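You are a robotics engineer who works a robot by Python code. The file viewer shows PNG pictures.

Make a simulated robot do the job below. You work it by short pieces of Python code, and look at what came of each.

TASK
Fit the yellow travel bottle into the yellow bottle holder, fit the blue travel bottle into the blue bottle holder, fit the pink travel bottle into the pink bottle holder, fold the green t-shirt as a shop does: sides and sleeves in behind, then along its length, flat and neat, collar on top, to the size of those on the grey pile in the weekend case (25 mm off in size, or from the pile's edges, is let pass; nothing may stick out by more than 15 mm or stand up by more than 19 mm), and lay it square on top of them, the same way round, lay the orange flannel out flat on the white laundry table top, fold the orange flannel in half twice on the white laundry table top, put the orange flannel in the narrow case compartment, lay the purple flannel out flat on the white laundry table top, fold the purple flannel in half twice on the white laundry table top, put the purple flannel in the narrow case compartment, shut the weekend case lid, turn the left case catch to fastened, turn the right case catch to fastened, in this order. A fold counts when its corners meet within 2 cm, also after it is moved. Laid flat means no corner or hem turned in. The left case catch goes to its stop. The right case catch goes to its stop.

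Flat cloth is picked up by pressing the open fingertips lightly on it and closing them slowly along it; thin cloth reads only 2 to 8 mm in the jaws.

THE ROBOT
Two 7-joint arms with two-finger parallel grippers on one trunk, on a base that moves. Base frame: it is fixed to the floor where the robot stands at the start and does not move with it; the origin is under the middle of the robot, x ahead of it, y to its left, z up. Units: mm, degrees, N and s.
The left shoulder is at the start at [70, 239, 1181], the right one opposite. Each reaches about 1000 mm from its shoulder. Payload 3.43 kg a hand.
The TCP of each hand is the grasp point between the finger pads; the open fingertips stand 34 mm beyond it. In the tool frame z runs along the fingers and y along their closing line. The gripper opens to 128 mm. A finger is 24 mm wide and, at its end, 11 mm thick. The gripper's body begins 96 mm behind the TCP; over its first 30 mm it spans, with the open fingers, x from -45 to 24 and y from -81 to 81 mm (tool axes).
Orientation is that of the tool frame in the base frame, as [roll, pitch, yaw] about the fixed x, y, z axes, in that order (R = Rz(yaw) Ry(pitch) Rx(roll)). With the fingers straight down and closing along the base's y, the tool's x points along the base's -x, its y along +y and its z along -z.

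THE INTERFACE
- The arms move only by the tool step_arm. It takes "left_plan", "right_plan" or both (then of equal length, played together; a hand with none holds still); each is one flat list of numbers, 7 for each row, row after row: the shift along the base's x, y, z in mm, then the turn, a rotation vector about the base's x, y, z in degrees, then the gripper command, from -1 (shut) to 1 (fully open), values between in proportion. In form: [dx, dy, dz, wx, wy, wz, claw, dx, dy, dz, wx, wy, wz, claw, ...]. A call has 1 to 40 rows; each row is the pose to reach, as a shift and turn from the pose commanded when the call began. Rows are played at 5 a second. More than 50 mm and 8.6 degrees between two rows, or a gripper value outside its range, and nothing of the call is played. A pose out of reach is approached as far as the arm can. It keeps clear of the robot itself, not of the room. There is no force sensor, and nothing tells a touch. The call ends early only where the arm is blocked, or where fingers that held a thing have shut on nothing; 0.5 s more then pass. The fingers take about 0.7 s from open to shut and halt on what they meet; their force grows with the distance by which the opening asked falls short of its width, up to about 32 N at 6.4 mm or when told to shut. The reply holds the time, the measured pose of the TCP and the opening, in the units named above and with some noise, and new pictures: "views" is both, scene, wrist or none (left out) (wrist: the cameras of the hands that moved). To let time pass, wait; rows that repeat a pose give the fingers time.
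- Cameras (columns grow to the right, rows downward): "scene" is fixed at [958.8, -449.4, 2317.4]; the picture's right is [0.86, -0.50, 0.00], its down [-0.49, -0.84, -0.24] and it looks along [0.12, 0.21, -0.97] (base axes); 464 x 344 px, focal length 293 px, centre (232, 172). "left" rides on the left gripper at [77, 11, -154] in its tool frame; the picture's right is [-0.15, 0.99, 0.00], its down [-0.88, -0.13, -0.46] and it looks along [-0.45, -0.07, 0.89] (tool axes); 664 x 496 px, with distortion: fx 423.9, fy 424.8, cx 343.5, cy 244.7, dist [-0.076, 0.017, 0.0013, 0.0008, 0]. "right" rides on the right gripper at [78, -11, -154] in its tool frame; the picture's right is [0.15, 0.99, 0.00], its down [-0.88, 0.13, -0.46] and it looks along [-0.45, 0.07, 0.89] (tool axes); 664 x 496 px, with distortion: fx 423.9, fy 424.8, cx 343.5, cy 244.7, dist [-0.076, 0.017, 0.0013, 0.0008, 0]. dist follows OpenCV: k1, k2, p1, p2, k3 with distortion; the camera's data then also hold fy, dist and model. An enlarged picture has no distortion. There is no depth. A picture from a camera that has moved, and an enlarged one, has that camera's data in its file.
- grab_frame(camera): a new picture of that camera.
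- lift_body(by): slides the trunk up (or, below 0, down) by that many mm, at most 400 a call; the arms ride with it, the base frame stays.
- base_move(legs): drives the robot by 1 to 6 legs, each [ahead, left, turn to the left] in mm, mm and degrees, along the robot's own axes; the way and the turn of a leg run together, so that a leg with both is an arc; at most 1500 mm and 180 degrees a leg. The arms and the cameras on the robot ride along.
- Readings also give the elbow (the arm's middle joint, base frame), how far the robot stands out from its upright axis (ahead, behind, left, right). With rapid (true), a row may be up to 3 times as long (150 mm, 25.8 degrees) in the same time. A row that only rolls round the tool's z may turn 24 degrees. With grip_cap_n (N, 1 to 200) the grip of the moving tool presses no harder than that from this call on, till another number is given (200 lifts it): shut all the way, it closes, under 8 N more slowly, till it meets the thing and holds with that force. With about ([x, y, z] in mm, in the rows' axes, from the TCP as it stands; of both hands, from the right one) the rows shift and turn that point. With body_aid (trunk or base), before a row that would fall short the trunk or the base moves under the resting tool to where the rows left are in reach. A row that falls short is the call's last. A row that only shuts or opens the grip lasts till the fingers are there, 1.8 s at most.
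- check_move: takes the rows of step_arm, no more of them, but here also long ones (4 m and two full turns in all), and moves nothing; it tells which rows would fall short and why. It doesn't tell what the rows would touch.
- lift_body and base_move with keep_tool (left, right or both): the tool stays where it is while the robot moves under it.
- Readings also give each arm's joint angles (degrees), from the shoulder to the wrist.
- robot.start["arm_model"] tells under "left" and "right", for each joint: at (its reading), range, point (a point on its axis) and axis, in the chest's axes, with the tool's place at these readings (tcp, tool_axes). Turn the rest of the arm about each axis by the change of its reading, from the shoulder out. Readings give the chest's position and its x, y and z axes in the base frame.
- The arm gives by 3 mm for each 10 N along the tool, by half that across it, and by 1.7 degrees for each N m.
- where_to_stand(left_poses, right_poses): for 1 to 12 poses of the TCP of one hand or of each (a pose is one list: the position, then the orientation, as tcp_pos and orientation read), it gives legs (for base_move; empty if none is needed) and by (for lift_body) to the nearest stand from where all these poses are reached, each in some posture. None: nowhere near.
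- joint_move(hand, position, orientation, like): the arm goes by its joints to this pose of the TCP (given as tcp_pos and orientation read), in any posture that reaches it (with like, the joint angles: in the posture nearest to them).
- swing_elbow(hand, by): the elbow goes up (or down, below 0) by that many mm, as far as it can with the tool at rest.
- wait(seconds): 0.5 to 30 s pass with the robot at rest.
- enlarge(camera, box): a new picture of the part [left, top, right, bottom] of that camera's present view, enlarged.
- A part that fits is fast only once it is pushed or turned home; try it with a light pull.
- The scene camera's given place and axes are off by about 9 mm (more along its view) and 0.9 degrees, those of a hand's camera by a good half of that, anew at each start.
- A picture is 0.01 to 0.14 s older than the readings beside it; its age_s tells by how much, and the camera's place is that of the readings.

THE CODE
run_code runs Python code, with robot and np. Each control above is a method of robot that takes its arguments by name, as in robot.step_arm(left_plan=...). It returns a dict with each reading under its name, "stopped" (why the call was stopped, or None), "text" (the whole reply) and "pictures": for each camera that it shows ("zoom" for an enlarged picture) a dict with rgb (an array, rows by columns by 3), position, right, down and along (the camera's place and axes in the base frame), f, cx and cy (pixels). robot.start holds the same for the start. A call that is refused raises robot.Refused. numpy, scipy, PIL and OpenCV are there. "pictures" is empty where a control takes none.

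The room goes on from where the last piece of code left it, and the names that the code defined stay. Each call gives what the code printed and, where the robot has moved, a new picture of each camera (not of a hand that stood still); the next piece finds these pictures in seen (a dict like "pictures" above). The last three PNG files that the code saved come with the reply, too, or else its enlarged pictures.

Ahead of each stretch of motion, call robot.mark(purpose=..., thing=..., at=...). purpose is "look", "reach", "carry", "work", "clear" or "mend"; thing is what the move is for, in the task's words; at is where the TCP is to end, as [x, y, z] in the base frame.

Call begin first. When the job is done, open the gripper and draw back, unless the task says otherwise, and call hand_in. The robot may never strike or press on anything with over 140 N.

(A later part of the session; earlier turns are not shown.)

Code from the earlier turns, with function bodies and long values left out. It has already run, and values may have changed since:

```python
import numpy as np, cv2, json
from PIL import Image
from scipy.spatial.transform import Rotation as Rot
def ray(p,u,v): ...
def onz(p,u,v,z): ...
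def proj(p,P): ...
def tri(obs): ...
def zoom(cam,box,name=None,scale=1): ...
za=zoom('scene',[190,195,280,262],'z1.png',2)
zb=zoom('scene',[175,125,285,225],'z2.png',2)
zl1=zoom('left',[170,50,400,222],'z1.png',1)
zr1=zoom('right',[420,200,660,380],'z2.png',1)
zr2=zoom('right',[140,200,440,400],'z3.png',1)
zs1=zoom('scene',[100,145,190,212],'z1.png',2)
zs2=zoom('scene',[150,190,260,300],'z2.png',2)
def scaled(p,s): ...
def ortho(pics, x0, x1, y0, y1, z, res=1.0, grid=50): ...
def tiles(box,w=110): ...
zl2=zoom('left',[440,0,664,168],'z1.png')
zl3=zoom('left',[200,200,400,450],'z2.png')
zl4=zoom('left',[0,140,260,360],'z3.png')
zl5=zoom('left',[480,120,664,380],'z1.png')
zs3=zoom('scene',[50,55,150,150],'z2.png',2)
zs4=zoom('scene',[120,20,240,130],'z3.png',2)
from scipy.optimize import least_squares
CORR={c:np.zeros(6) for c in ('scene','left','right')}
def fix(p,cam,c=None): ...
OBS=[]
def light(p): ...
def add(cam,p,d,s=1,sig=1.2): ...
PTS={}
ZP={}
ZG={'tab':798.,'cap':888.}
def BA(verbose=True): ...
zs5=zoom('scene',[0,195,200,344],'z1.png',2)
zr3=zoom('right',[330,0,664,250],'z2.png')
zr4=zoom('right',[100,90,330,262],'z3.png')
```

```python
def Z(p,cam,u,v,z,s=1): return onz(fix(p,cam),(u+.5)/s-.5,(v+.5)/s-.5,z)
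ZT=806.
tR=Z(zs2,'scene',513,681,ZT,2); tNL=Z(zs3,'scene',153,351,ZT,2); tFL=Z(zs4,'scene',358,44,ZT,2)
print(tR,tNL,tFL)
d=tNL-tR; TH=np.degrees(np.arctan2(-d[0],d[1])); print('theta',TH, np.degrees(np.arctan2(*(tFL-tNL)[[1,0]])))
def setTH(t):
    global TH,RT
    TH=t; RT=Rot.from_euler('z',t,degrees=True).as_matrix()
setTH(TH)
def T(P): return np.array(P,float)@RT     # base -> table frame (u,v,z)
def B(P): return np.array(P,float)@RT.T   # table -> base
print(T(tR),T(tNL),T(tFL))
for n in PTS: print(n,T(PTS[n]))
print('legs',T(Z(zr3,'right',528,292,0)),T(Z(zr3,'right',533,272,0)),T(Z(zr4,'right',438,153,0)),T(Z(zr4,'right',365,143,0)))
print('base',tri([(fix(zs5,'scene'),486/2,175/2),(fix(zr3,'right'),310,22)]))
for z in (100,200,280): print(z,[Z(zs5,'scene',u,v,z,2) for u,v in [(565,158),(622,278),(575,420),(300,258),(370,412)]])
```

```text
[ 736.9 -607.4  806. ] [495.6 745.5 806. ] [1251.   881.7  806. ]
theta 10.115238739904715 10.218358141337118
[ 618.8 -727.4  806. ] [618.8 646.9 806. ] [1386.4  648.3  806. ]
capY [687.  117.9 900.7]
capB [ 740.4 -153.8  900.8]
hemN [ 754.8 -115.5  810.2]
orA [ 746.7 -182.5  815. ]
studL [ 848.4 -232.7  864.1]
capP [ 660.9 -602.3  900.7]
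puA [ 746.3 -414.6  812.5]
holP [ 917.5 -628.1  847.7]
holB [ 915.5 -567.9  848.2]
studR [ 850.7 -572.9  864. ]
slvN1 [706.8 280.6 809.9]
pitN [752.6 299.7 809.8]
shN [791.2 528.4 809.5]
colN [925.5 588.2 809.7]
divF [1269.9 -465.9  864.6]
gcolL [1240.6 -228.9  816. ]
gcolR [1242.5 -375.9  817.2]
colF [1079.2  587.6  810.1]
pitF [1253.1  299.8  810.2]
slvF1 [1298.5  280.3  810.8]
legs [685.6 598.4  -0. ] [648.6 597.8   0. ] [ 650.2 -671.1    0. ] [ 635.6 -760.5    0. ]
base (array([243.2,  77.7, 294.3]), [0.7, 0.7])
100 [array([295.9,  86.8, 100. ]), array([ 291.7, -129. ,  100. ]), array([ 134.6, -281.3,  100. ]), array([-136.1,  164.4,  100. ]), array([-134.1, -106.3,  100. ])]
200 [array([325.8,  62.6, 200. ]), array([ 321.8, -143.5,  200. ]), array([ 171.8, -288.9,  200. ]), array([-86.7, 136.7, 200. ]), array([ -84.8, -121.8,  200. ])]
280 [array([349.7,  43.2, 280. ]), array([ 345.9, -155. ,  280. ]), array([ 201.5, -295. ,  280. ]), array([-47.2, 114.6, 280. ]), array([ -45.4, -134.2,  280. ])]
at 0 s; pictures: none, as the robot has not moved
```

```python
AM=robot.start['arm_model']
def fk(hand,q,full=False):
    m=AM[hand]; R=np.eye(3); t=np.zeros(3); pts=[]
    for i in range(7):
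        a=np.array(m['axis'][i]); a=a/np.linalg.norm(a); p=np.array(m['point'][i])
        pts.append(R@p+t)
        Ri=Rot.from_rotvec(a*np.radians(q[i]-m['at'][i])).as_matrix()
        t=t+R@(p-Ri@p); R=R@Ri
    P=R@np.array(m['tcp'])+t; Rt=R@np.array(m['tool_axes']).T
    return (P,Rt,np.array(pts)) if full else (P,Rt)
def ik(hand,P,R,base,q0,zc=1181,w=0.02):
    # P,R in table frame; base=(u,v,heading deg in table frame)
    Rb=Rot.from_euler('z',base[2],degrees=True).as_matrix()
    Pc=Rb.T@(np.array(P,float)-[base[0],base[1],zc])-[5,0,0]; Rc=Rb.T@R
    rg=np.array(AM[hand]['range']); q0=np.clip(q0,rg[:,0]+3.1,rg[:,1]-3.1)
    def f(q):
        p,r=fk(hand,q); return np.concatenate([p-Pc,300*Rot.from_matrix(r@Rc.T).as_rotvec(),w*(q-q0)])
    s=least_squares(f,q0,bounds=(rg[:,0]+3,rg[:,1]-3),max_nfev=60)
    pts=fk(hand,s.x,True)[2]; pts=(pts+[5,0,0])@Rb.T+[base[0],base[1],zc]
    return s.x,float(np.linalg.norm(s.fun[:6])),pts
RD=np.diag([-1.,1,-1])
def Rz(a): return Rot.from_euler('z',a,degrees=True).as_matrix()
def Ru(a): return Rot.from_euler('x',a,degrees=True).as_matrix()
def Rv(a): return Rot.from_euler('y',a,degrees=True).as_matrix()
def down(yaw=0): return Rz(yaw)@RD
def g_of(w): return float(np.clip(w/64.-1,-1,1))
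ST={}; CMD={}
def meas(h): 
    return T(ST[h+'_tcp_pos']), RT.T@Rot.from_euler('xyz',ST[h+'_orientation'],degrees=True).as_matrix()
def upd(r,resync=()):
    for k,v in r.items():
        if k!='pictures': ST[k]=v
    for h in resync:
        P,R=meas(h); CMD[h]=[P,R,CMD[h][2] if h in CMD else 128.]
upd(robot.start,('left','right'))
def basepose():
    x,y,h=ST['robot x, y, heading']; p=T([x,y,0]); return np.array([p[0],p[1],h-TH])
def status():
    for h in ('left','right'):
        P,R=meas(h); print(h,'P',P,'d',P-CMD[h][0],'dR',np.degrees(Rot.from_matrix(R@CMD[h][1].T).as_rotvec()),'w',ST[h+'_gripper_width'],'q',np.round(ST[h+'_joint angles']),'el',T(ST[h+'_elbow']))
    print('t',ST['t'],'base',basepose(),'chest z',ST['chest position'][2],'stopped',ST['stopped'])
def leg_to(u,v,hd=0):
    b=basepose(); d=Rz(-b[2])@np.array([u-b[0],v-b[1],0]); a=np.radians(hd-b[2])
    V=np.eye(2) if abs(a)<1e-4 else np.array([[np.sin(a),-(1-np.cos(a))],[1-np.cos(a),np.sin(a)]])/a
    x=np.linalg.solve(V,d[:2]); return [float(x[0]),float(x[1]),float(hd-b[2])]
def mark(purpose,thing,at): robot.mark(purpose=purpose,thing=thing,at=[float(x) for x in B(at)])
from scipy.spatial.transform import Slerp
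from scipy.interpolate import PchipInterpolator
def path(h,wps,speed=40,rs=7,n=None,start=None,blend=0.35,ease=True):
    # wps: list of (P,R or None,w or None); returns smooth rows of absolute poses through (near) the waypoints
    s=start or CMD[h]; Ps=[np.array(s[0],float)];Rs=[s[1]];Ws=[s[2]]
    for w in wps:
        Ps.append(np.array(w[0],float)); Rs.append(w[1] if len(w)>1 and w[1] is not None else Rs[-1]); Ws.append(w[2] if len(w)>2 and w[2] is not None else Ws[-1])
    Ps=np.array(Ps); rr=Rot.from_matrix(np.array(Rs))
    sp=np.broadcast_to(speed,len(wps))
    L=[max(np.linalg.norm(Ps[i+1]-Ps[i])/sp[i],np.degrees((rr[i+1]*rr[i].inv()).magnitude())/rs,abs(Ws[i+1]-Ws[i])/40,0.3) for i in range(len(wps))]
    t=np.concatenate([[0],np.cumsum(L)])
    f=PchipInterpolator(t,Ps) if len(wps)>1 else (lambda x: Ps[0]+np.outer(x/t[-1],Ps[1]-Ps[0]))
    sl=Slerp(t,rr)
    N=n or int(np.ceil(t[-1]+(1.5 if ease else 0)))
    while True:
        x=np.arange(N+1)/N
        if ease:
            e=min(0.3,1.5/N); v=1/(1-e)
            x=np.where(x<e,v*x*x/(2*e),np.where(x>1-e,1-v*(1-x)**2/(2*e),v*(x-e/2)))
        x=np.clip(x*t[-1],0,t[-1]); P=f(x); R=sl(x); W=np.interp(x,t,Ws)
        ok=np.linalg.norm(np.diff(P,axis=0),axis=1).max()<49 and np.degrees((R[1:]*R[:-1].inv()).magnitude()).max()<8.4
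        if ok or n: break
        N+=1
    return [(P[i],R[i].as_matrix(),float(W[i])) for i in range(1,N+1)]
def flat(h,rows):
    P0,R0,_=CMD[h]; out=[]
    for P,R,w in rows:
        out+=list(B(np.array(P)-P0))+list(B(np.degrees(Rot.from_matrix(R@R0.T).as_rotvec())))+[g_of(w)]
    return [round(float(x),3) for x in out]
LAST={}
def play(left=None,right=None,views='none',check=False,quiet=False,**kw):
    pl={h:list(r) for h,r in (('left',left),('right',right)) if r}
    N=max(len(r) for r in pl.values())
    for h in pl: pl[h]+= [pl[h][-1]]*(N-len(pl[h]))
    if check:
        idx=np.unique(np.round(np.linspace(0,N-1,min(N,40))).astype(int))
        r=robot.check_move(**{h+'_plan':flat(h,[pl[h][i] for i in idx]) for h in pl}); print(N,'rows;',r['text']); return r
    k=int(np.ceil(N/40)); bounds=np.round(np.linspace(0,N,k+1)).astype(int)
    for a,b in zip(bounds[:-1],bounds[1:]):
        args={h+'_plan':flat(h,pl[h][a:b]) for h in pl}
        if views!='none' and b==N: args['views']=views
        r=robot.step_arm(**args,**kw); LAST['r']=r
        for h in pl: CMD[h]=list(pl[h][b-1])
        upd(r)
        if r['stopped']:
            print('STOPPED',r['text']); 
            for h in pl: CMD[h][:2]=meas(h)
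            break
    if not quiet: status()
    return r
def hold(h,n=1,w=None): 
    c=CMD[h]; return [(c[0],c[1],c[2] if w is None else w)]*n
status()
for n,o in {'caseNL':[(zs1,'scene',756/2,304/2),(zl3,'left',234,97),(zr1,'right',96,416)],'caseFL':[(zb,'scene',494/2,2/2),(zl3,'left',393,423)],'caseNR':[(za,'scene',539/2,607/2),(zl4,'left',34,426)]}.items():
    X,e=tri([(fix(p,c),u,v) for p,c,u,v in o]); print(n,T(X),e)
zh=zoom('scene',[220,213,254,252],'z1.png',2)
zy=zoom('left',[330,65,395,115],'z2.png')
zy2=zoom('right',[575,235,640,295],'z3.png')
```

```text
left P [ 673.2   94.8 1357.4] d [0. 0. 0.] dR [0. 0. 0.] w 128.1 q [ 141.   18. -129.   57.  139. -104.   28.] el [ 402.   277.7 1493. ]
right P [ 392.3 -346.6 1325. ] d [0. 0. 0.] dR [0. 0. 0.] w 128.1 q [ 154.   44. -117.  103.  -44.  102. -127.] el [ 132.8 -547.8 1470. ]
t 0.0 base [ -0.5   1.4 -10.1] chest z 1180.8 stopped None
caseNL [ 861.3 -139.9  874.7] [3.3, 2.5, 1.4]
caseFL [1271.3 -142.5  878.4] [4.9, 4.9]
caseNR [ 863.6 -663.6  878.6] [0.1, 0.1]
at 0 s; pictures: z1.png, z2.png, z3.png
```

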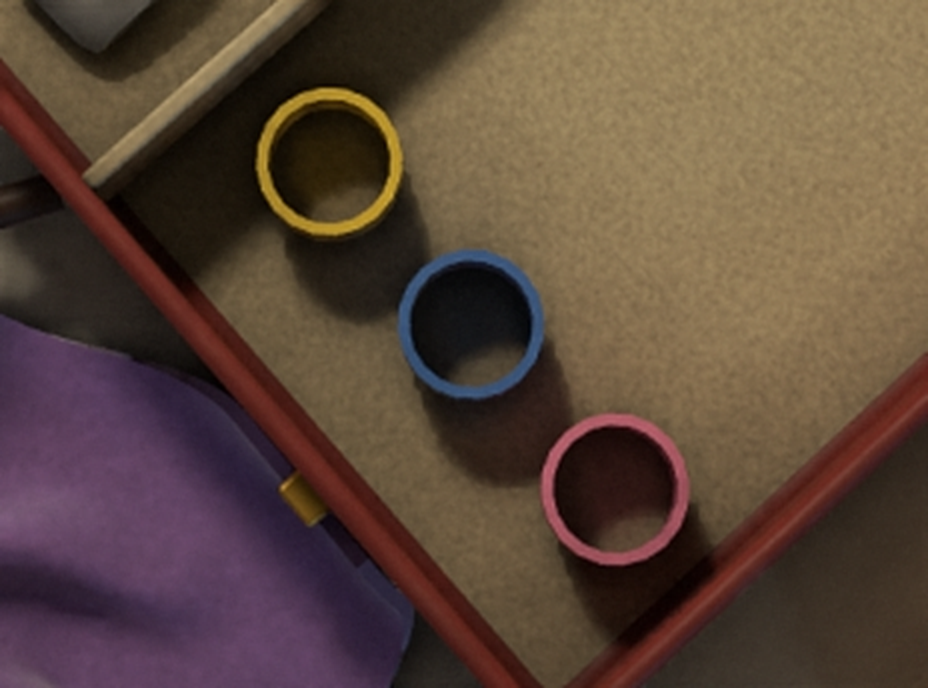

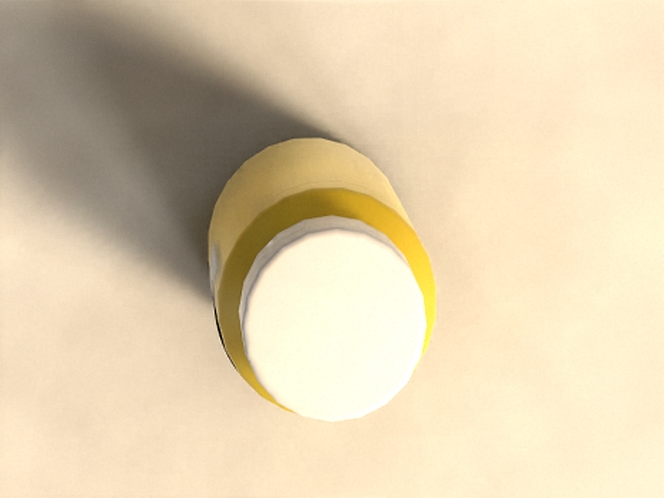

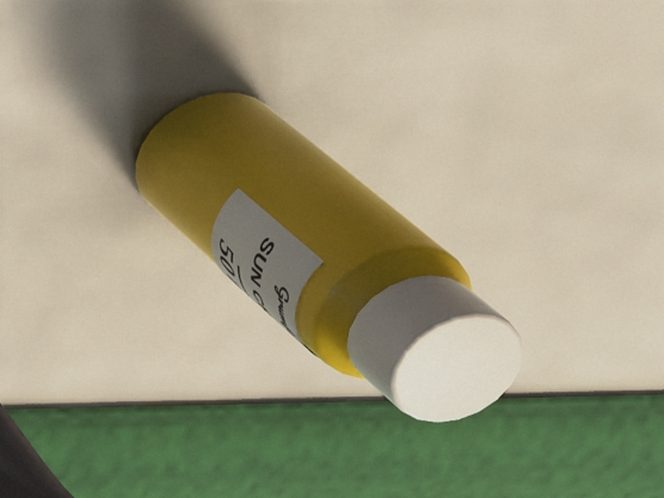

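```python
for h,P in (('left',[687,118,915]),('left',[915,-508,925]),('left',[915,-568,1000]),('left',[740,-154,915]),('right',[661,-602,915]),('right',[917,-628,925])):
    q,e,pts=ik(h,P,down(0),(340,-310,0),np.array(ST[h+'_joint angles'])); print(h,P,np.round(q),round(e,1),pts[3])
mark('reach','yellow travel bottle',[687,118,915])
r=robot.base_move(legs=[leg_to(340,-310,0)]); upd(r,('left','right')); status()
```

```text
left [687, 118, 915] [ 132.   89. -139.  140.   85.  -85.   51.] 0.0 [ 450.9  357.8 1184.1]
left [915, -508, 925] [ 113.  -20. -130.   69.  134.  -59.   68.] 0.0 [ 781.6 -239.4 1317.2]
left [915, -568, 1000] [ 96. -20. -90.  56.  96. -91.  76.] 2.3 [ 799.8 -247.1 1224.9]
left [740, -154, 915] [ 111.   34. -122.  139.   87.  -64.  100.] 0.0 [ 761.1  148.6 1300.5]
right [661, -602, 915] [ 110.   64. -122.  141.  -89.   75. -106.] 55.8 [ 617.3 -921.2 1238.9]
right [917, -628, 925] [ 116.   47. -131.  107.  -78.   65. -129.] 0.0 [ 698.1 -846.4 1297.9]
left P [ 987.  -105.5 1356.7] d [0. 0. 0.] dR [0. 0. 0.] w 128.1 q [ 141.   17. -129.   56.  139. -104.   28.] el [ 687.7   28.7 1492. ]
right P [ 784.9 -587.9 1324.3] d [0. 0. 0.] dR [0. 0. 0.] w 128.1 q [ 154.   44. -117.  103.  -44.  102. -127.] el [ 563.  -829.8 1470. ]
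t 3.2 base [ 337.7 -313.5   -0.5] chest z 1180.8 stopped None
at 3 s; pictures: scene, right, left
```

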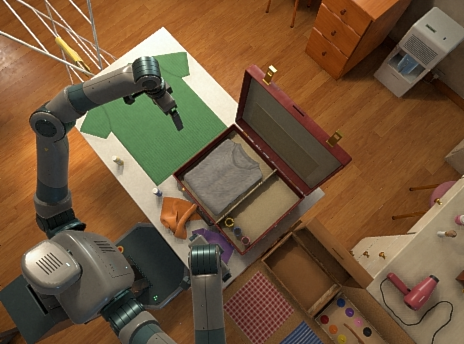

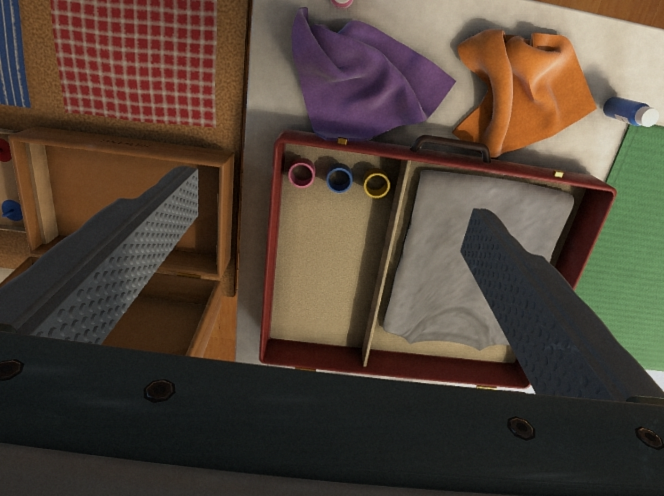

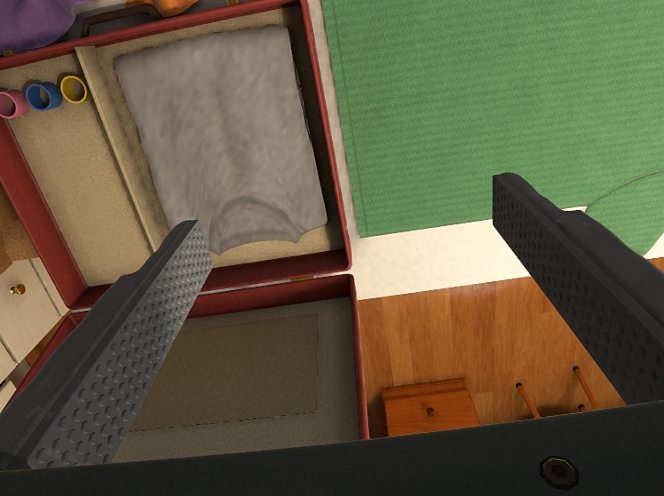

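```python
a1=zoom('right',[260,110,420,230],'z1.png')
a2=zoom('left',[0,20,160,140],'z2.png')
a3=zoom('right',[420,10,664,215],'z3.png')
```

```text
at 3 s; pictures: z1.png, z2.png, z3.png
```

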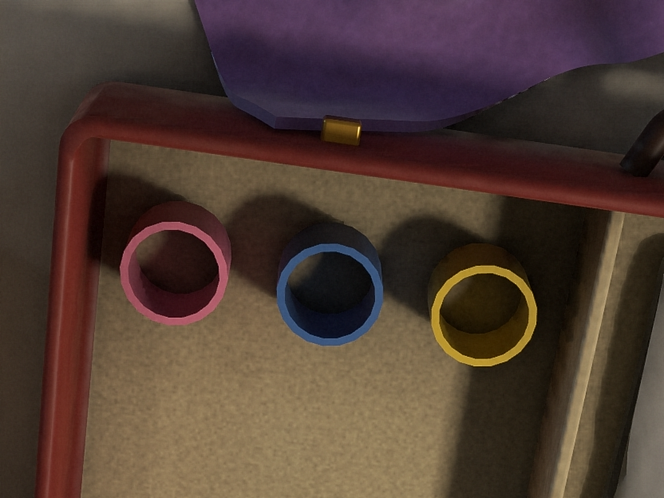

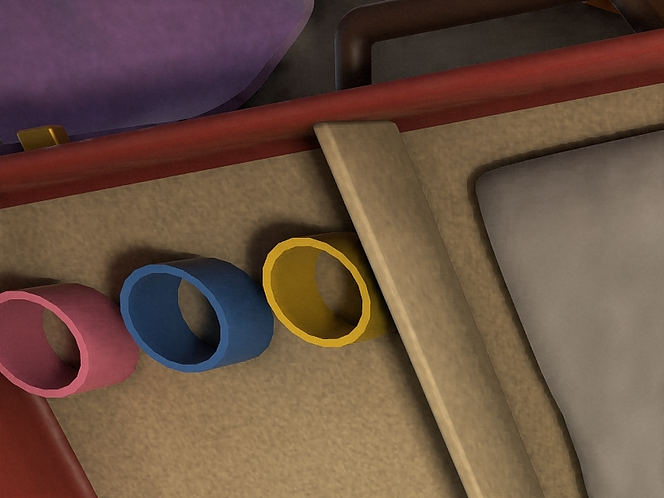

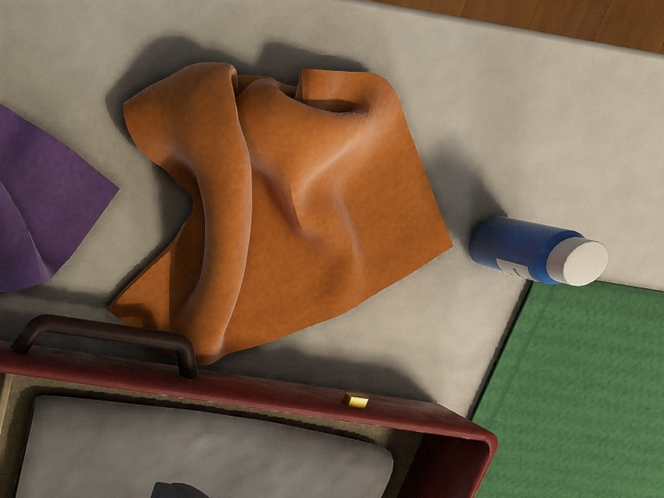

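```python
a4=zoom('left',[180,160,400,325],'z1.png')
a5=zoom('right',[250,260,550,400],'z2.png')
a6=zoom('left',[540,160,664,270],'z3.png')
```

```text
at 3 s; pictures: z1.png, z2.png, z3.png
```

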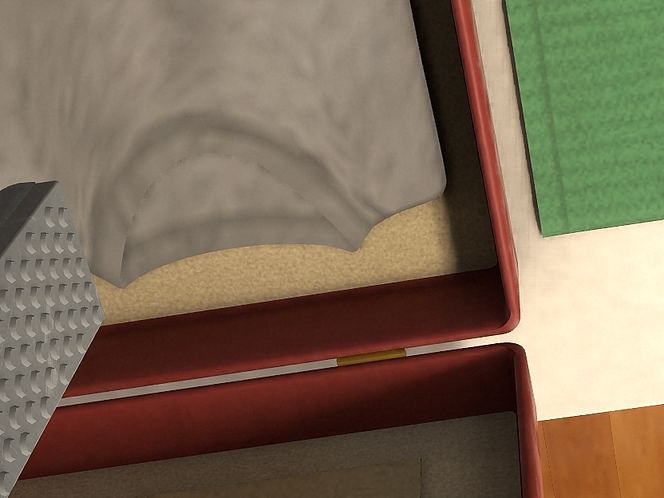

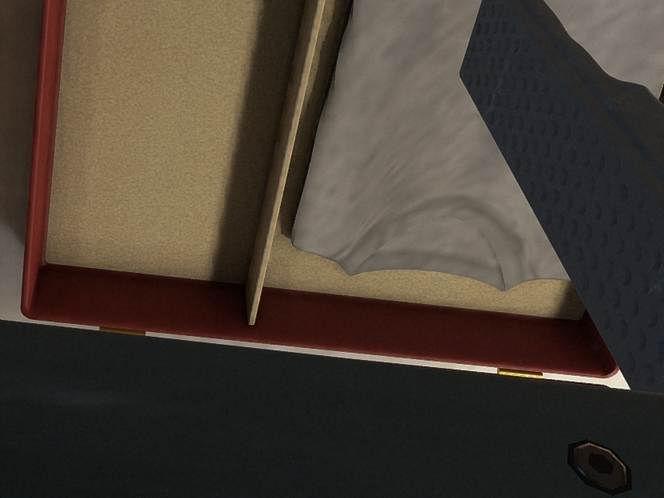

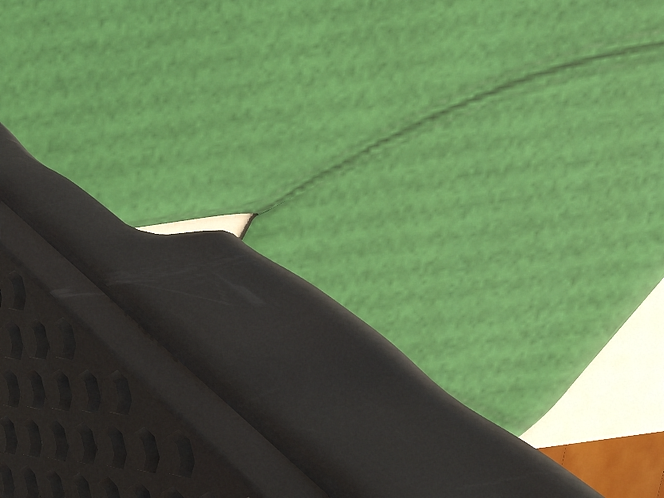

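```python
add('scene',zh,{'holY':(329.5,161.5),'holB':(471,325),'holP':(615.5,489),'studR':(303,499),'divN':(90,180)},2,1.5)
add('right',a1,{'holP':(174.5,273),'holB':(329.5,294),'holY':(483.5,315.5),'studR':(342,132)})
add('left',a2,{'holY':(316.5,292),'holB':(174,318),'divN':(318,124)})
add('right',a3,{'capB':(585,264),'orA':(452,247),'puA':(119,189),'hemN':(533,281),'studL':(357,402)},1,1.5)
add('left',a4,{'gcolR':(122,288),'gcolL':(358,251),'hemF':(543,237),'hingeL':(371,358)},1,1.5)
add('right',a5,{'gcolR':(350,275),'gcolL':(504,291),'divF':(252,324),'hingeL':(520,373),'hingeR':(123,331)},1,1.5)
add('left',a6,{'pitF':(254,213)},1,2)
add('scene',zb,{'hingeL':(572,61),'hingeR':(903,408)},2,2)
for n in ['holY','holB','holP']: ZP[n]=('hol',0,0.3)
ZP['hemF']=('tab',4,2)
ZG['hol']=848.
BA()
for n in PTS: print(n,T(PTS[n]))
```

```text
cost 28.89799324028102 198 {'tab': np.float64(803.446811770138), 'cap': np.float64(899.3795055588423), 'hol': np.float64(843.6162860668139)} [4.2 3.7 3.7]
scene [-0.29  2.38 -1.97  0.15 -0.41  1.31] [4.03 4.51 4.25 0.18 0.15 0.1 ]
left [-0.41 -1.13  7.34  0.11 -0.04  0.49] [2.17 2.37 3.78 0.12 0.14 0.1 ]
right [ 0.59  1.98 -5.76  0.26  0.65 -0.33] [2.5  2.57 3.88 0.16 0.18 0.11]
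capY [655.  238.6 899.4] sd [2.5 2.5 3.7] []
capB [754.3 -20.2 899.3] sd [2.7 2.6 3.7] [('l', [0.0, -1.3])]
hemN [762.6  20.3 807.3] sd [2.8 2.7 3.9] [('l', [0.5, 1.0]), ('r', [0.9, -7.0])]
orA [765.6 -47.1 812.2] sd [2.8 2.8 4. ] [('r', [-0.3, -1.1]), ('r', [-0.2, 1.7])]
studL [874.7 -79.4 860.9] sd [2.7 2.8 4.1] []
capP [ 753.2 -476.2  899.4] sd [3.2 3.3 3.7] [('s', [0.5, 1.4])]
puA [ 804.7 -276.1  810. ] sd [3.  2.9 3.8] []
holP [1010.  -457.1  843.6] sd [2.9 3.  3.7] [('l', [0.0, -1.2])]
holB [ 999.2 -398.3  843.6] sd [2.9 2.9 3.7] [('l', [1.8, 0.4])]
holY [ 988.8 -338.9  843.6] sd [2.8 2.9 3.7] [('s', [0.5, 1.2])]
studR [ 935.  -414.6  860.9] sd [2.9 2.9 3.8] []
slvN1 [646.7 402.6 807.5] sd [2.5 2.6 4.5] []
pitN [688.7 429.4 807.4] sd [2.5 2.6 4.5] [('s', [-0.2, 1.4])]
shN [687.5 662.2 806.9] sd [2.4 3.  4.6] []
colN [809.8 744.3 807.2] sd [2.4 3.1 4.6] []
divF [1330.2 -236.8  861.5] sd [3.  2.9 4.2] []
gcolL [1260.4   -7.6  813.4] sd [2.7 2.7 4.3] []
gcolR [1287.2 -153.2  814.5] sd [2.8 2.8 4.2] []
hemF [1252.4  105.8  807.2] sd [2.9 2.6 4.5] []
colF [961.5 769.9 807.7] sd [2.5 3.2 4.6] []
pitF [1182.1  514.9  807.6] sd [2.5 2.7 4.5] [('s', [0.7, 1.7])]
slvF1 [1230.4  504.   808.3] sd [2.9 2.8 4.6] []
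divN [ 928.7 -310.   863.1] sd [2.8 2.9 3.8] []
hingeL [1297.2    5.   878.1] sd [2.8 2.6 4.4] []
hingeR [1360.2 -347.5  876.8] sd [3.8 3.1 5.5] [('s', [-1.0, -1.1]), ('r', [-1.5, -0.2])]
capY [686.7 119.8 899.4]
capB [ 739.  -152.4  899.3]
hemN [ 754.3 -114.   807.3]
orA [ 745.5 -180.8  812.2]
studL [ 847.2 -231.8  860.9]
capP [ 657.8 -601.   899.4]
puA [ 743.7 -413.1  810. ]
holP [ 914.  -627.4  843.6]
holB [ 913.7 -567.6  843.6]
studR [ 847.6 -572.4  860.9]
slvN1 [707.4 282.8 807.5]
pitN [753.4 301.8 807.4]
shN [793.1 531.1 806.9]
colN [928.  590.5 807.2]
divF [1267.9 -466.8  861.5]
gcolL [1239.5 -228.9  813.4]
gcolR [1240.3 -376.9  814.5]
colF [1081.8  589.   807.7]
pitF [1254.1  299.2  807.6]
slvF1 [1299.8  280.   808.3]
holY [ 913.9 -507.3  843.6]
hemF [1251.5 -115.8  807.2]
divN [ 859.8 -468.3  863.1]
hingeL [1277.9 -222.9  878.1]
hingeR [1278.  -581.   876.8]
at 3 s; pictures: none, as the robot has not moved
```

```python
OBS[:]=[o for o in OBS if not (o[2]=='hemN' and o[3]==533)]
BA(False)
Y=T(PTS['capY']); print(Y)
rows=path('left',[([Y[0]+30,Y[1]-25,1110],down(0),75),([Y[0],Y[1],985],down(0),64)],speed=45)
r=play(left=rows,check=True)
if 'short' not in r['text'] or 'no row' in r['text'].lower() or 'all' in r['text'].lower():
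    print('ok?')
```

```text
cost 20.525171614992917 196 {'tab': np.float64(804.3010276848127), 'cap': np.float64(899.7537291140599), 'hol': np.float64(844.4809339977222)} [4.2 3.7 3.7]
scene [ 0.36  2.33 -1.76  0.15 -0.42  1.3 ] [4.05 4.5  4.2  0.18 0.15 0.1 ]
left [-0.76 -0.92  7.08  0.09 -0.04  0.47] [2.18 2.35 3.72 0.12 0.14 0.1 ]
right [ 1.01  1.74 -5.58  0.2   0.6  -0.32] [2.53 2.54 3.82 0.17 0.17 0.11]
[686.9 119.3 899.8]
15 rows; every row is in reach
ok?
at 3 s; pictures: scene
```

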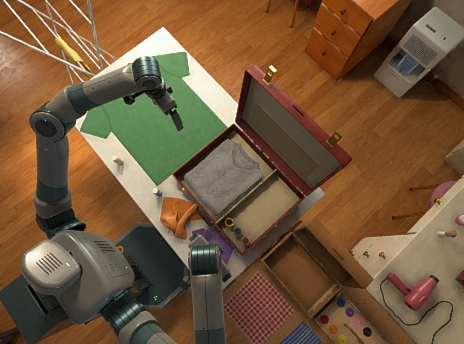

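```python
def go(left=None,right=None,**kw):
    # check, then play
    pl={h:list(r) for h,r in (('left',left),('right',right)) if r}
    N=max(len(r) for r in pl.values())
    for h in pl: pl[h]+= [pl[h][-1]]*(N-len(pl[h]))
    idx=np.unique(np.round(np.linspace(0,N-1,min(N,40))).astype(int))
    c=robot.check_move(**{h+'_plan':flat(h,[pl[h][i] for i in idx]) for h in pl})
    if 'every row is in reach' not in c['text']:
        print('NOT PLAYED',N,c['text']); raise RuntimeError('out of reach')
    return play(left=left,right=right,**kw)
mark('reach','yellow travel bottle',[Y[0],Y[1],915])
go(left=rows)
b0=robot.grab_frame(camera='left')['pictures']['left']
uv=proj(fix(b0,'left'),PTS['capY'])[0]; print(uv)
b1=zoom('left',[uv[0]-130,uv[1]-110,uv[0]+130,uv[1]+85],'z1.png')
```

```text
left P [684.5 120.7 985.9] d [-2.3  1.4  0.9] dR [ 0.   0.2 -0.2] w 65.2 q [ 134.   90. -125.  140.   97.  -96.   50.] el [ 442.2  354.9 1185. ]
right P [ 783.7 -585.8 1325. ] d [-1.2  2.   0.7] dR [-0.1 -0.1  0.1] w 128.1 q [ 154.   44. -117.  102.  -44.  102. -127.] el [ 564. -830. 1470.]
t 7.4 base [ 337.6 -313.5   -0.5] chest z 1181.0 stopped None
[342.7 182.8]
at 7 s; pictures: scene, left, z1.png
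```

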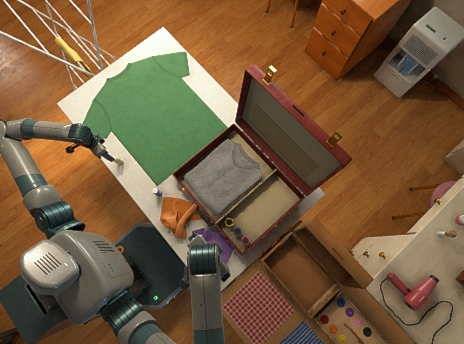

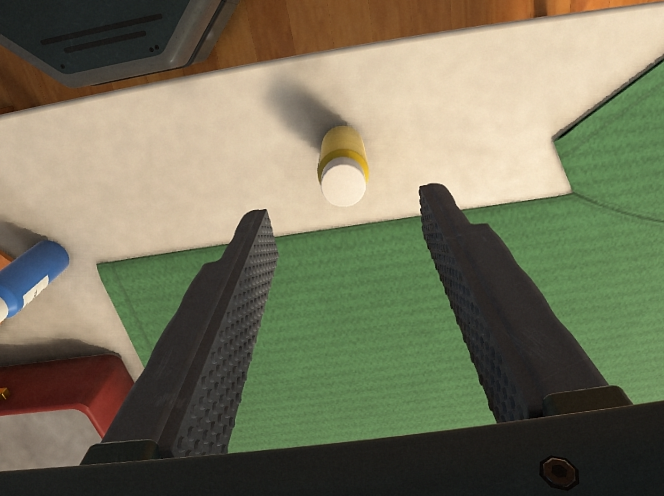

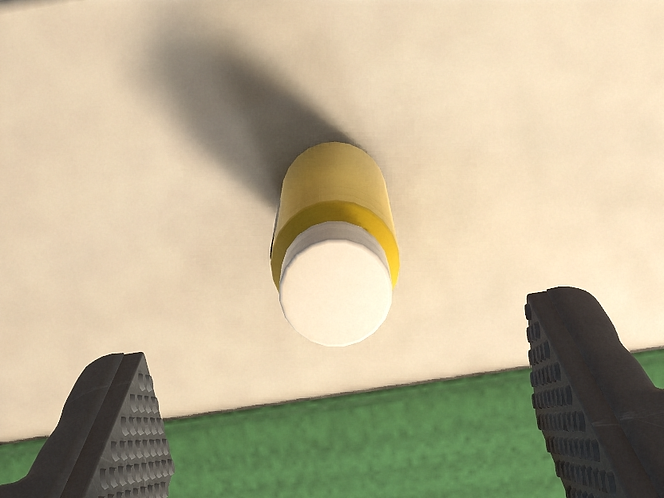

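```python
b2=zoom('left',[520,110,640,220],'z1.png')
b3=zoom('left',[40,220,160,310],'z2.png')
b4=zoom('left',[230,170,470,290],'z3.png')
r=robot.grab_frame(camera='left'); print(r.keys(), r['text'])
def toolpts(h,p,pts):
    P,R=meas(h); return proj(fix(p,h),B(P+np.array(pts,float)@R.T))
w=ST['left_gripper_width']/2
print(toolpts('left',b4,[[12,-w,34],[-12,-w,34],[12,w,34],[-12,w,34]]))
```

```text
dict_keys(['stopped', 'text', 'taken', 'pictures']) taken
[[112.7 166.6]
 [144.5 293.7]
 [505.2 107.8]
 [516.5 240.8]]
at 7 s; pictures: z1.png, z2.png, z3.png
```

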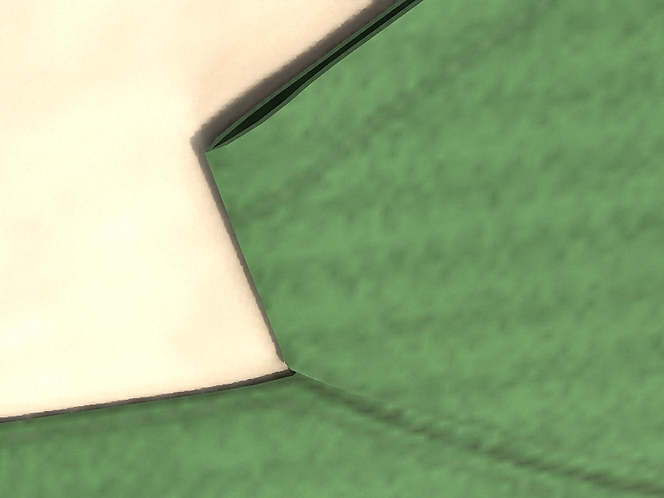

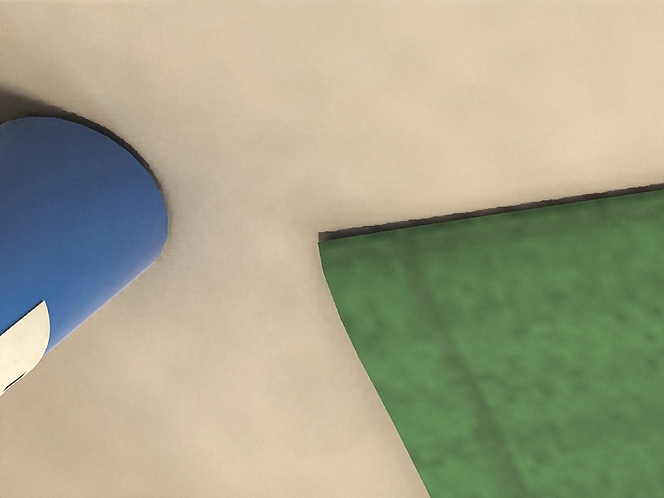

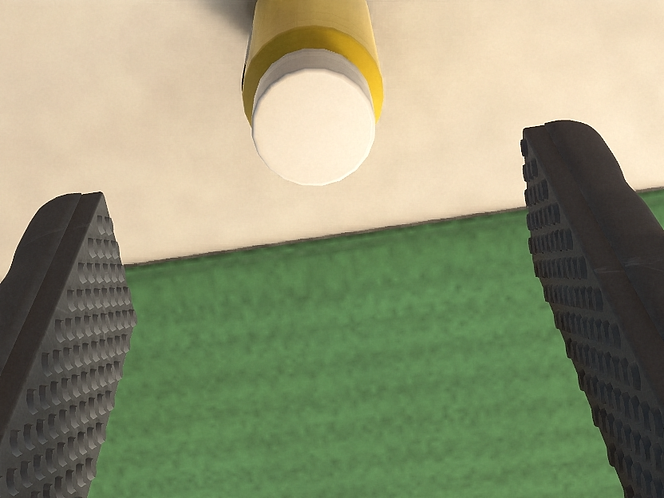

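```python
MOUNT={}
for h in ('left','right'):
    p=robot.start['pictures'][h]; R=Rot.from_euler('xyz',robot.start[h+'_orientation'],degrees=True).as_matrix(); P=np.array(robot.start[h+'_tcp_pos'])
    MOUNT[h]=dict(position=R.T@(p['position']-P),right=R.T@p['right'],down=R.T@p['down'],along=R.T@p['along'])
    print(h,{k:np.array2string(v,precision=4) for k,v in MOUNT[h].items()})
def intool(p,h): 
    q=light(p); q.update(MOUNT[h]); return q
def toolpose(p,h):
    Rc=np.stack([p['right'],p['down'],p['along']],1); Rm=np.stack([MOUNT[h][k] for k in ('right','down','along')],1)
    R=Rot.from_matrix(Rc@Rm.T).as_matrix(); return T(p['position']-R@MOUNT[h]['position']), RT.T@R
FOBS=[('left',intool(zl3,'left'),1,-1,128.1,134,39),('left',intool(zl3,'left'),-1,-1,128.1,163,128),
('left',intool(zl5,'left'),1,1,128.1,260,110),('left',intool(zl5,'left'),-1,1,128.1,260,203),
('left',intool(b4,'left'),1,-1,65.2,102,192),('left',intool(b4,'left'),-1,-1,65.2,134,322),('left',intool(b4,'left'),1,1,65.2,524,128),
('right',intool(zr1,'right'),1,1,128.1,140,31),('right',intool(zr1,'right'),-1,1,128.1,107,141),
('right',intool(zr4,'right'),1,-1,128.1,293,235),('right',intool(zr4,'right'),-1,-1,128.1,293,365)]
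for h in ('left','right'):
    def f(x):
        return np.concatenate([proj(fix(p,h,x[:6]),[sx*x[6],sy*(w/2+x[7]),34])[0]-[u,v] for hh,p,sx,sy,w,u,v in FOBS if hh==h]+[(x[3:6]-CORR[h][3:])/0.1,[(x[6]-12)/1,(x[7]-1)/1]])
    s=least_squares(f,np.r_[CORR[h],12,1]); print(h,np.array2string(s.x,precision=2),s.fun)
add('left',b1,{'capY':(335.5,293)})
add('left',b2,{'slvN1':(205,152),'pitN':(294,373)},1,2)
add('left',b3,{'hemN':(318,242)},1,2)
BA(False)
```

```text
left {'position': '[  77.7   11.1 -153.8]', 'right': '[-0.1461  0.9893 -0.0015]', 'down': '[-0.8808 -0.1308 -0.455 ]', 'along': '[-0.4504 -0.0651  0.8905]'}
right {'position': '[  77.0284  -11.2998 -153.6858]', 'right': '[ 0.1457  0.9894 -0.0001]', 'down': '[-0.8805  0.1296 -0.4561]', 'along': '[-0.4512  0.0666  0.8899]'}
left [-1.13 -5.2  13.8   0.12 -0.04  0.6  11.89  1.24] [-0.9 -0.5  0.9  0.4  0.3  1.1 -0.1  0.8 -0.8 -0.2  0.7 -1.2  0.   0.2  0.2 -0.   1.3 -0.1  0.2]
right [ 1.85  0.16  0.6   0.2   0.59 -0.17 11.51  1.09] [ 0.9  0.2 -1.1  0.9 -0.1  0.   0.2 -1.  -0.  -0.1  1.5 -0.5  0.1]
cost 22.14110915071028 204 {'tab': np.float64(806.3251363397071), 'cap': np.float64(900.8105158804537), 'hol': np.float64(844.7688184058336)} [3.7 3.5 3.6]
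scene [ 0.26  0.44 -1.07  0.16 -0.43  1.27] [3.97 4.13 4.11 0.17 0.14 0.09]
left [-0.29 -1.28  7.44 -0.01  0.02  0.49] [2.07 2.33 3.5  0.07 0.09 0.08]
right [ 1.73  2.55 -5.04  0.14  0.66 -0.3 ] [2.46 2.51 3.7  0.16 0.16 0.1 ]
at 7 s; pictures: none, as the robot has not moved
```

```python
PRI={'scene':np.array([6,6,12,.7,.7,.9]),'left':np.array([4,4,8,.45,.45,.45]),'right':np.array([4,4,8,.45,.45,.45])}
def BA(verbose=True,show=()):
    cnt={}
    for o in OBS: cnt.setdefault(o[2],set()).add(tuple(np.round(o[1]['position']/20,0)))
    names=[n for n in cnt if len(cnt[n])>=2]
    obs=[o for o in OBS if o[2] in names]
    X0=[PTS[n] if n in PTS else tri([(fix(o[1],o[0]),o[3],o[4]) for o in obs if o[2]==n])[0] for n in names]
    cams=['scene','left','right']; gs=list(ZG); k=18+len(gs)+2
    x0=np.concatenate([np.concatenate([CORR[c] for c in cams]),[ZG[g] for g in gs],[11.8,1.2],np.ravel(X0)])
    idx={n:i for i,n in enumerate(names)}
    groups={}
    for o in obs: groups.setdefault((o[0],(tuple(o[1]['position']),o[1]['f'],o[1]['cx'],o[1]['cy'])),[]).append(o)
    def res(x,det=False):
        C={c:x[6*i:6*i+6] for i,c in enumerate(cams)}; G=dict(zip(gs,x[18:18+len(gs)])); X=x[k:].reshape(-1,3); r=[];D=[]
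        for (c,_),os_ in groups.items():
            q=fix(os_[0][1],c,C[c]); Xs=X[[idx[o[2]] for o in os_]]; uv=proj(q,Xs)
            e=uv-np.array([[o[3],o[4]] for o in os_]); dist=np.linalg.norm(Xs-q['position'],axis=1)
            sg=np.hypot(np.array([o[5] for o in os_]),(0.0 if c=='scene' else 0.5)*q['f']/dist)
            r.append((e/sg[:,None]).ravel())
            if det: D+= [(o[2],c,np.round(ee*dd/q['f'],1)) for o,ee,dd in zip(os_,e,dist)]
        if det: return D
        for h,p,sx,sy,w,u,v in FOBS: r.append((proj(fix(p,h,C[h]),[sx*x[k-2],sy*(w/2+x[k-1]),34])[0]-[u,v])/1.5)
        r.append([(x[k-2]-12)/.5,(x[k-1]-1)/.5])
        for c in cams: r.append(C[c]/PRI[c])
        r.append([ (X[idx[n],2]-G[g]-off)/s for n,(g,off,s) in ZP.items() if n in idx])
        r.append([(G[g]-ZG[g])/100 for g in gs])
        return np.concatenate(r)
    s=least_squares(res,x0,loss='soft_l1',f_scale=2,max_nfev=25)
    for i,c in enumerate(cams): CORR[c]=s.x[6*i:6*i+6]
    for i,g in enumerate(gs): ZG[g]=float(s.x[18+i])
    for n,X in zip(names,s.x[k:].reshape(-1,3)): PTS[n]=X
    cov=np.linalg.inv(s.jac.T@s.jac); sd=np.sqrt(np.diag(cov))
    print('cost',round(s.cost,1),len(s.fun),ZG,sd[18:18+len(gs)])
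    for i,c in enumerate(cams): print(c,np.array2string(CORR[c],precision=2),np.array2string(sd[6*i:6*i+6],precision=2))
    D=res(s.x,True)
    for i,n in enumerate(names):
        if verbose or n in show: print(n,T(PTS[n]),'sd',sd[k+3*i:][:3],[(d[1][0],list(map(float,d[2]))) for d in D if d[0]==n and np.abs(d[2]).max()>0.9])
BA()
```

```text
cost 25.9 228 {'tab': 798.8290389121543, 'cap': 893.7984818274808, 'hol': 837.1033344941418} [1.7 1.3 1.5]
scene [-0.1   0.92  5.26  0.06 -0.43  1.3 ] [3.73 3.75 2.07 0.14 0.14 0.06]
left [-1.26 -5.62 14.   -0.02  0.01  0.53] [0.23 0.23 1.1  0.05 0.06 0.06]
right [ 1.89  0.68  0.13  0.35  0.59 -0.27] [0.36 0.35 0.99 0.08 0.08 0.06]
capY [687.  119.4 893.9] sd [0.7 0.5 1.4] []
capB [ 739.2 -152.   893.7] sd [0.8 0.7 1.3] []
hemN [ 753.5 -114.   803.1] sd [0.8 0.7 1.3] []
orA [ 745.8 -180.5  806.5] sd [0.9 1.  2. ] [('r', [-0.1, 1.9]), ('r', [-0.2, -1.4])]
studL [ 847.5 -231.3  855. ] sd [0.9 1.  2.1] []
capP [ 658.  -600.2  893.8] sd [1.3 1.2 1.4] [('s', [0.1, 1.6])]
puA [ 743.9 -412.3  803.9] sd [1.  0.9 1.8] [('r', [1.0, -0.3])]
holP [ 914.3 -626.6  837.1] sd [0.9 0.8 1.5] []
holB [ 914.  -566.7  837.1] sd [0.8 0.7 1.5] [('l', [2.5, 0.6])]
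holY [ 914.2 -506.5  837.1] sd [0.8 0.7 1.5] [('s', [0.5, 1.1])]
studR [ 847.9 -571.6  854.6] sd [0.8 0.7 1.6] []
slvN1 [707.9 281.5 803.1] sd [0.7 1.  2.1] []
pitN [753.2 300.9 802.4] sd [0.8 1.1 2. ] [('s', [-0.4, 1.6])]
shN [793.1 529.1 802.4] sd [1.  1.8 2.5] []
colN [927.7 588.5 802.6] sd [1.2 2.  2.4] []
divF [1267.4 -466.4  856. ] sd [1.7 1.1 2.2] []
gcolL [1239.3 -228.9  807.8] sd [1.4 1.  2.2] []
gcolR [1240.  -376.6  808.9] sd [1.4 1.  2.2] []
hemF [1250.9 -116.   802.4] sd [1.8 1.1 2.4] []
colF [1081.1  587.1  803. ] sd [1.4 2.1 2.3] [('l', [-1.0, -0.4])]
pitF [1253.8  298.   802.7] sd [1.3 1.6 2.2] [('s', [1.2, 1.5])]
slvF1 [1298.8  279.   803.7] sd [1.9 1.7 2.3] []
divN [ 860.2 -467.5  856.3] sd [0.8 0.7 1.8] []
hingeL [1277.6 -222.9  872.4] sd [1.5 1.  2.4] []
hingeR [1278.1 -580.3  870.4] sd [2.7 1.4 4.1] [('r', [-1.2, -0.1])]
at 7 s; pictures: none, as the robot has not moved
```

```python
ZT=799.
def resync(*hs):
    for h in hs: CMD[h][:2]=meas(h)
resync('left','right')
Y=T(PTS['capY'])
rows=path('left',[([Y[0],Y[1],935],down(0),56),([Y[0],Y[1],891],down(0),52)],speed=[25,18])
go(left=rows)
r=play(left=hold('left',1,0),grip_cap_n=16)
```

```text
left P [687.1 119.5 892.3] d [0.  0.  1.3] dR [ 0.  -0.1  0.2] w 52.2 q [ 121.   90. -132.  139.   82.  -83.   50.] el [ 446.1  354.2 1177. ]
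right P [ 783.7 -585.8 1325.1] d [0.  0.  0.1] dR [0. 0. 0.] w 128.1 q [ 154.   44. -117.  102.  -44.  102. -127.] el [ 564. -830. 1470.]
t 9.0 base [ 337.7 -313.5   -0.5] chest z 1181.0 stopped None
left P [686.2 118.9 891.6] d [-0.9 -0.5  0.6] dR [ 0.  -0.5  0.2] w 30.2 q [ 121.   90. -132.  140.   81.  -83.   51.] el [ 444.2  354.5 1175. ]
right P [ 783.7 -585.8 1325.1] d [0.  0.  0.1] dR [0. 0. 0.] w 128.1 q [ 154.   44. -117.  102.  -44.  102. -127.] el [ 564. -830. 1470.]
t 10.7 base [ 337.7 -313.5   -0.5] chest z 1181.0 stopped None
at 11 s; pictures: scene, left
```

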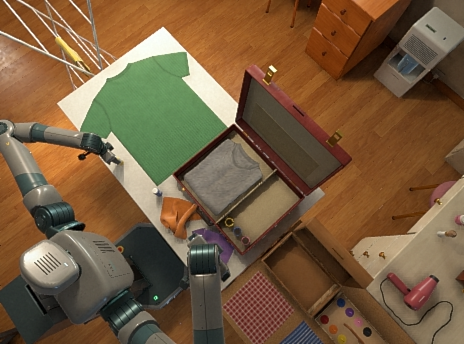

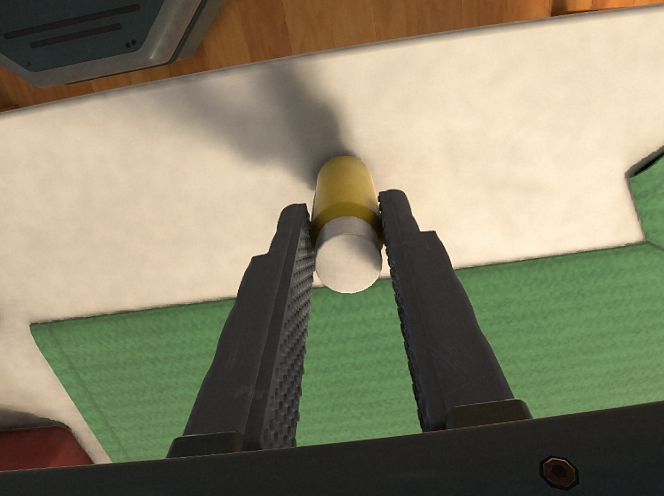

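```python
g1=zoom('left',[260,140,440,310],'z1.png')
HY=T(PTS['holY']); HB=T(PTS['holB']); HP=T(PTS['holP'])
rows=path('left',[([695,105,960],),([760,-60,1020],),([890,-440,1010],),([HY[0],HY[1],975],),([HY[0],HY[1],944],)],speed=[30,42,45,32,18])
rr=path('right',[([650,-660,1220],down(0),90)],speed=22)
mark('carry','yellow travel bottle',[HY[0],HY[1],896])
go(left=rows,right=rr)
p=robot.grab_frame(camera='left')['pictures']['left']
g2=zoom('left',[260,110,440,245],'z2.png')
```

```text
left P [ 913.7 -506.4  944.7] d [-0.6  0.1  0.7] dR [-0.1 -0.2  0.3] w 30.2 q [ 102.  -11. -107.   72.  108.  -75.   80.] el [ 816.8 -187.4 1259. ]
right P [ 648.7 -660.9 1220.8] d [-1.3 -0.9  0.8] dR [ 0.2  0.1 -0.1] w 91.2 q [ 156.   68. -110.  132.  -44.  105. -114.] el [ 490.8 -938.8 1349. ]
t 16.4 base [ 337.7 -313.5   -0.5] chest z 1181.5 stopped None
at 16 s; pictures: scene, right, left, z1.png, z2.png
```

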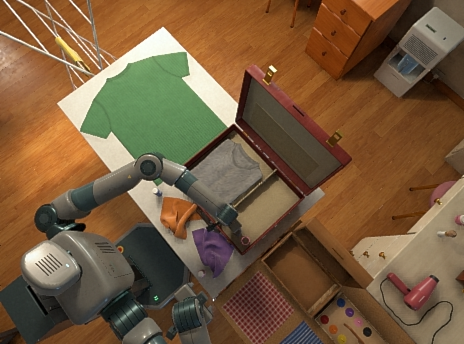

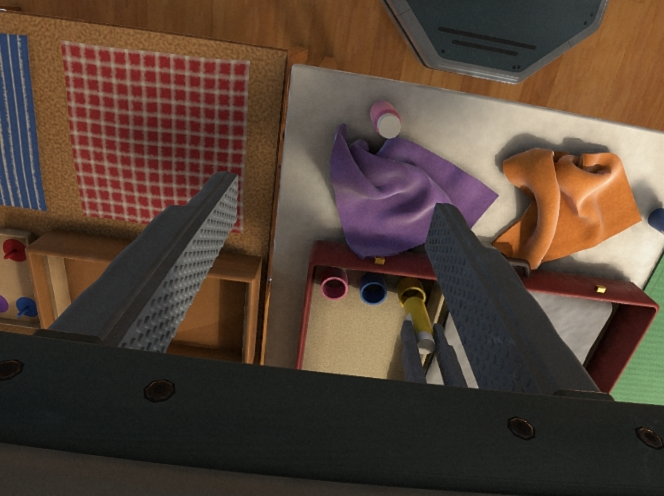

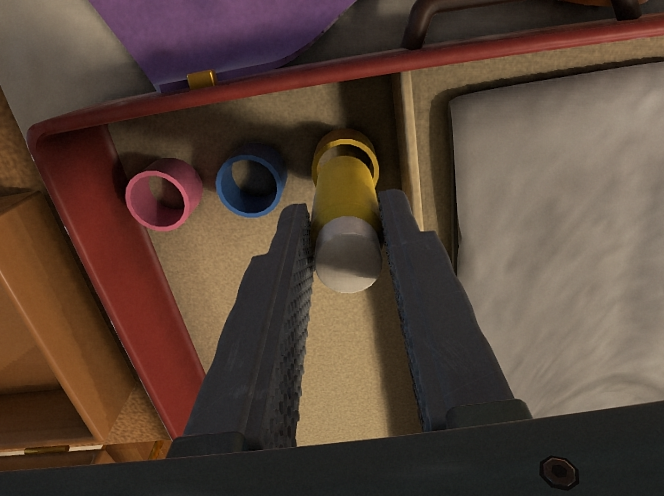

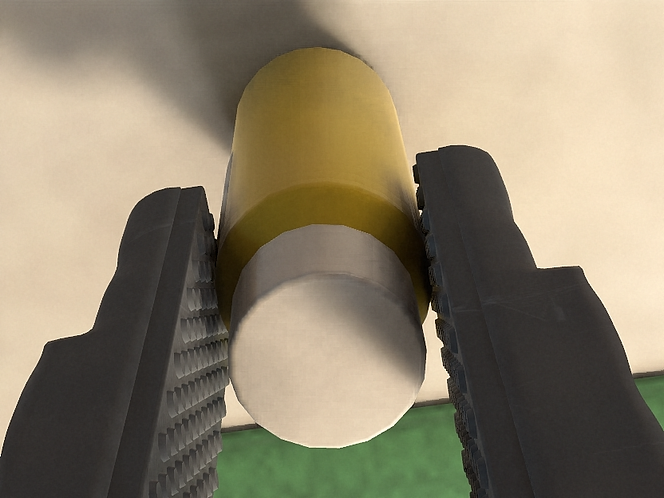

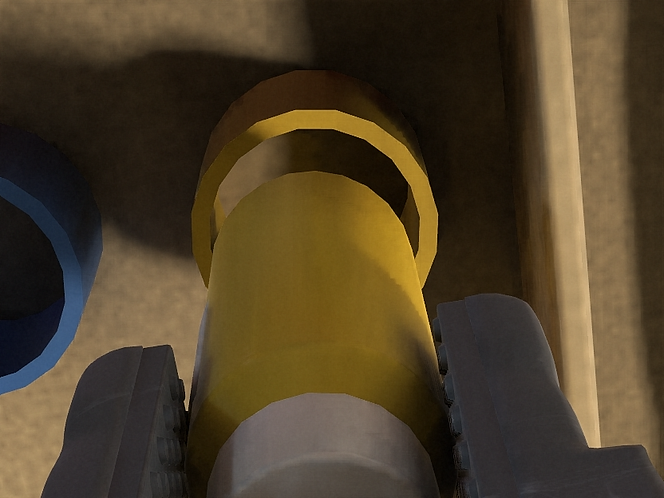

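```python
def TZ(p,cam,u,v,z,s=1): return T(Z(p,cam,u,v,z,s))
def circ(p,cam,pts,z,r=None):
    X=np.array([TZ(p,cam,u,v,z)[:2] for u,v in pts])
    s=least_squares(lambda x: np.linalg.norm(X-x[:2],axis=1)-(r or x[2]),np.r_[X.mean(0)+[8,0],r or 17])
    return s.x,s.fun
def overlay(p,cam,circles,name):
    im=p['rgb'].copy(); a=np.linspace(0,2*np.pi,60)
    for c,r,col in circles:
        uv=proj(fix(p,cam),B(np.array(c)+np.stack([r*np.cos(a),r*np.sin(a),0*a],1)))
        for u,v in uv: cv2.circle(im,(int(round(u)),int(round(v))),1,col,-1)
    Image.fromarray(im).save(name)
P,R=toolpose(g2,'left'); print(P)
print('rim outer',circ(g2,'left',[(192,220),(202,178),(226,143),(262,119),(324,109),(387,133),(419,164),(438,226),(432,266),(197,262)],837))
print('foot',circ(g2,'left',[(216,236),(236,203),(268,180),(316,171),(360,183),(392,208),(409,241)],P[2]-92.6))
P1,_=toolpose(g1,'left'); print(P1)
print('cap',circ(g1,'left',[(229,360),(328,273),(426,360),(336,448),(262,427),(400,419)],894))
overlay(g2,'left',[(HY,20.4,(0,255,0)),(HY,17,(0,255,0)),(P+R@[0,0,92.6],16,(255,0,0))],'z1.png')
g3=zoom('left',[110,120,300,260],'z2.png')
g4=zoom('right',[300,230,460,350],'z3.png')
```

```text
[ 913.7 -506.4  944.9]
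rim outer (array([ 914.2, -506.4,   20.3]), array([-0.1,  0.1,  0.2,  0.1, -0.1, -0.3,  0. ,  0. ,  0.1, -0.1]))
foot (array([ 915.5, -507.2,   15.9]), array([-0. ,  0. ,  0. , -0. , -0.1,  0.1, -0. ]))
[686.2 118.9 891.8]
cap (array([687.1, 119.2,  12.7]), array([-0.2,  0.2, -0.2,  0.2,  0. , -0.1]))
at 16 s; pictures: z1.png, z2.png, z3.png
```

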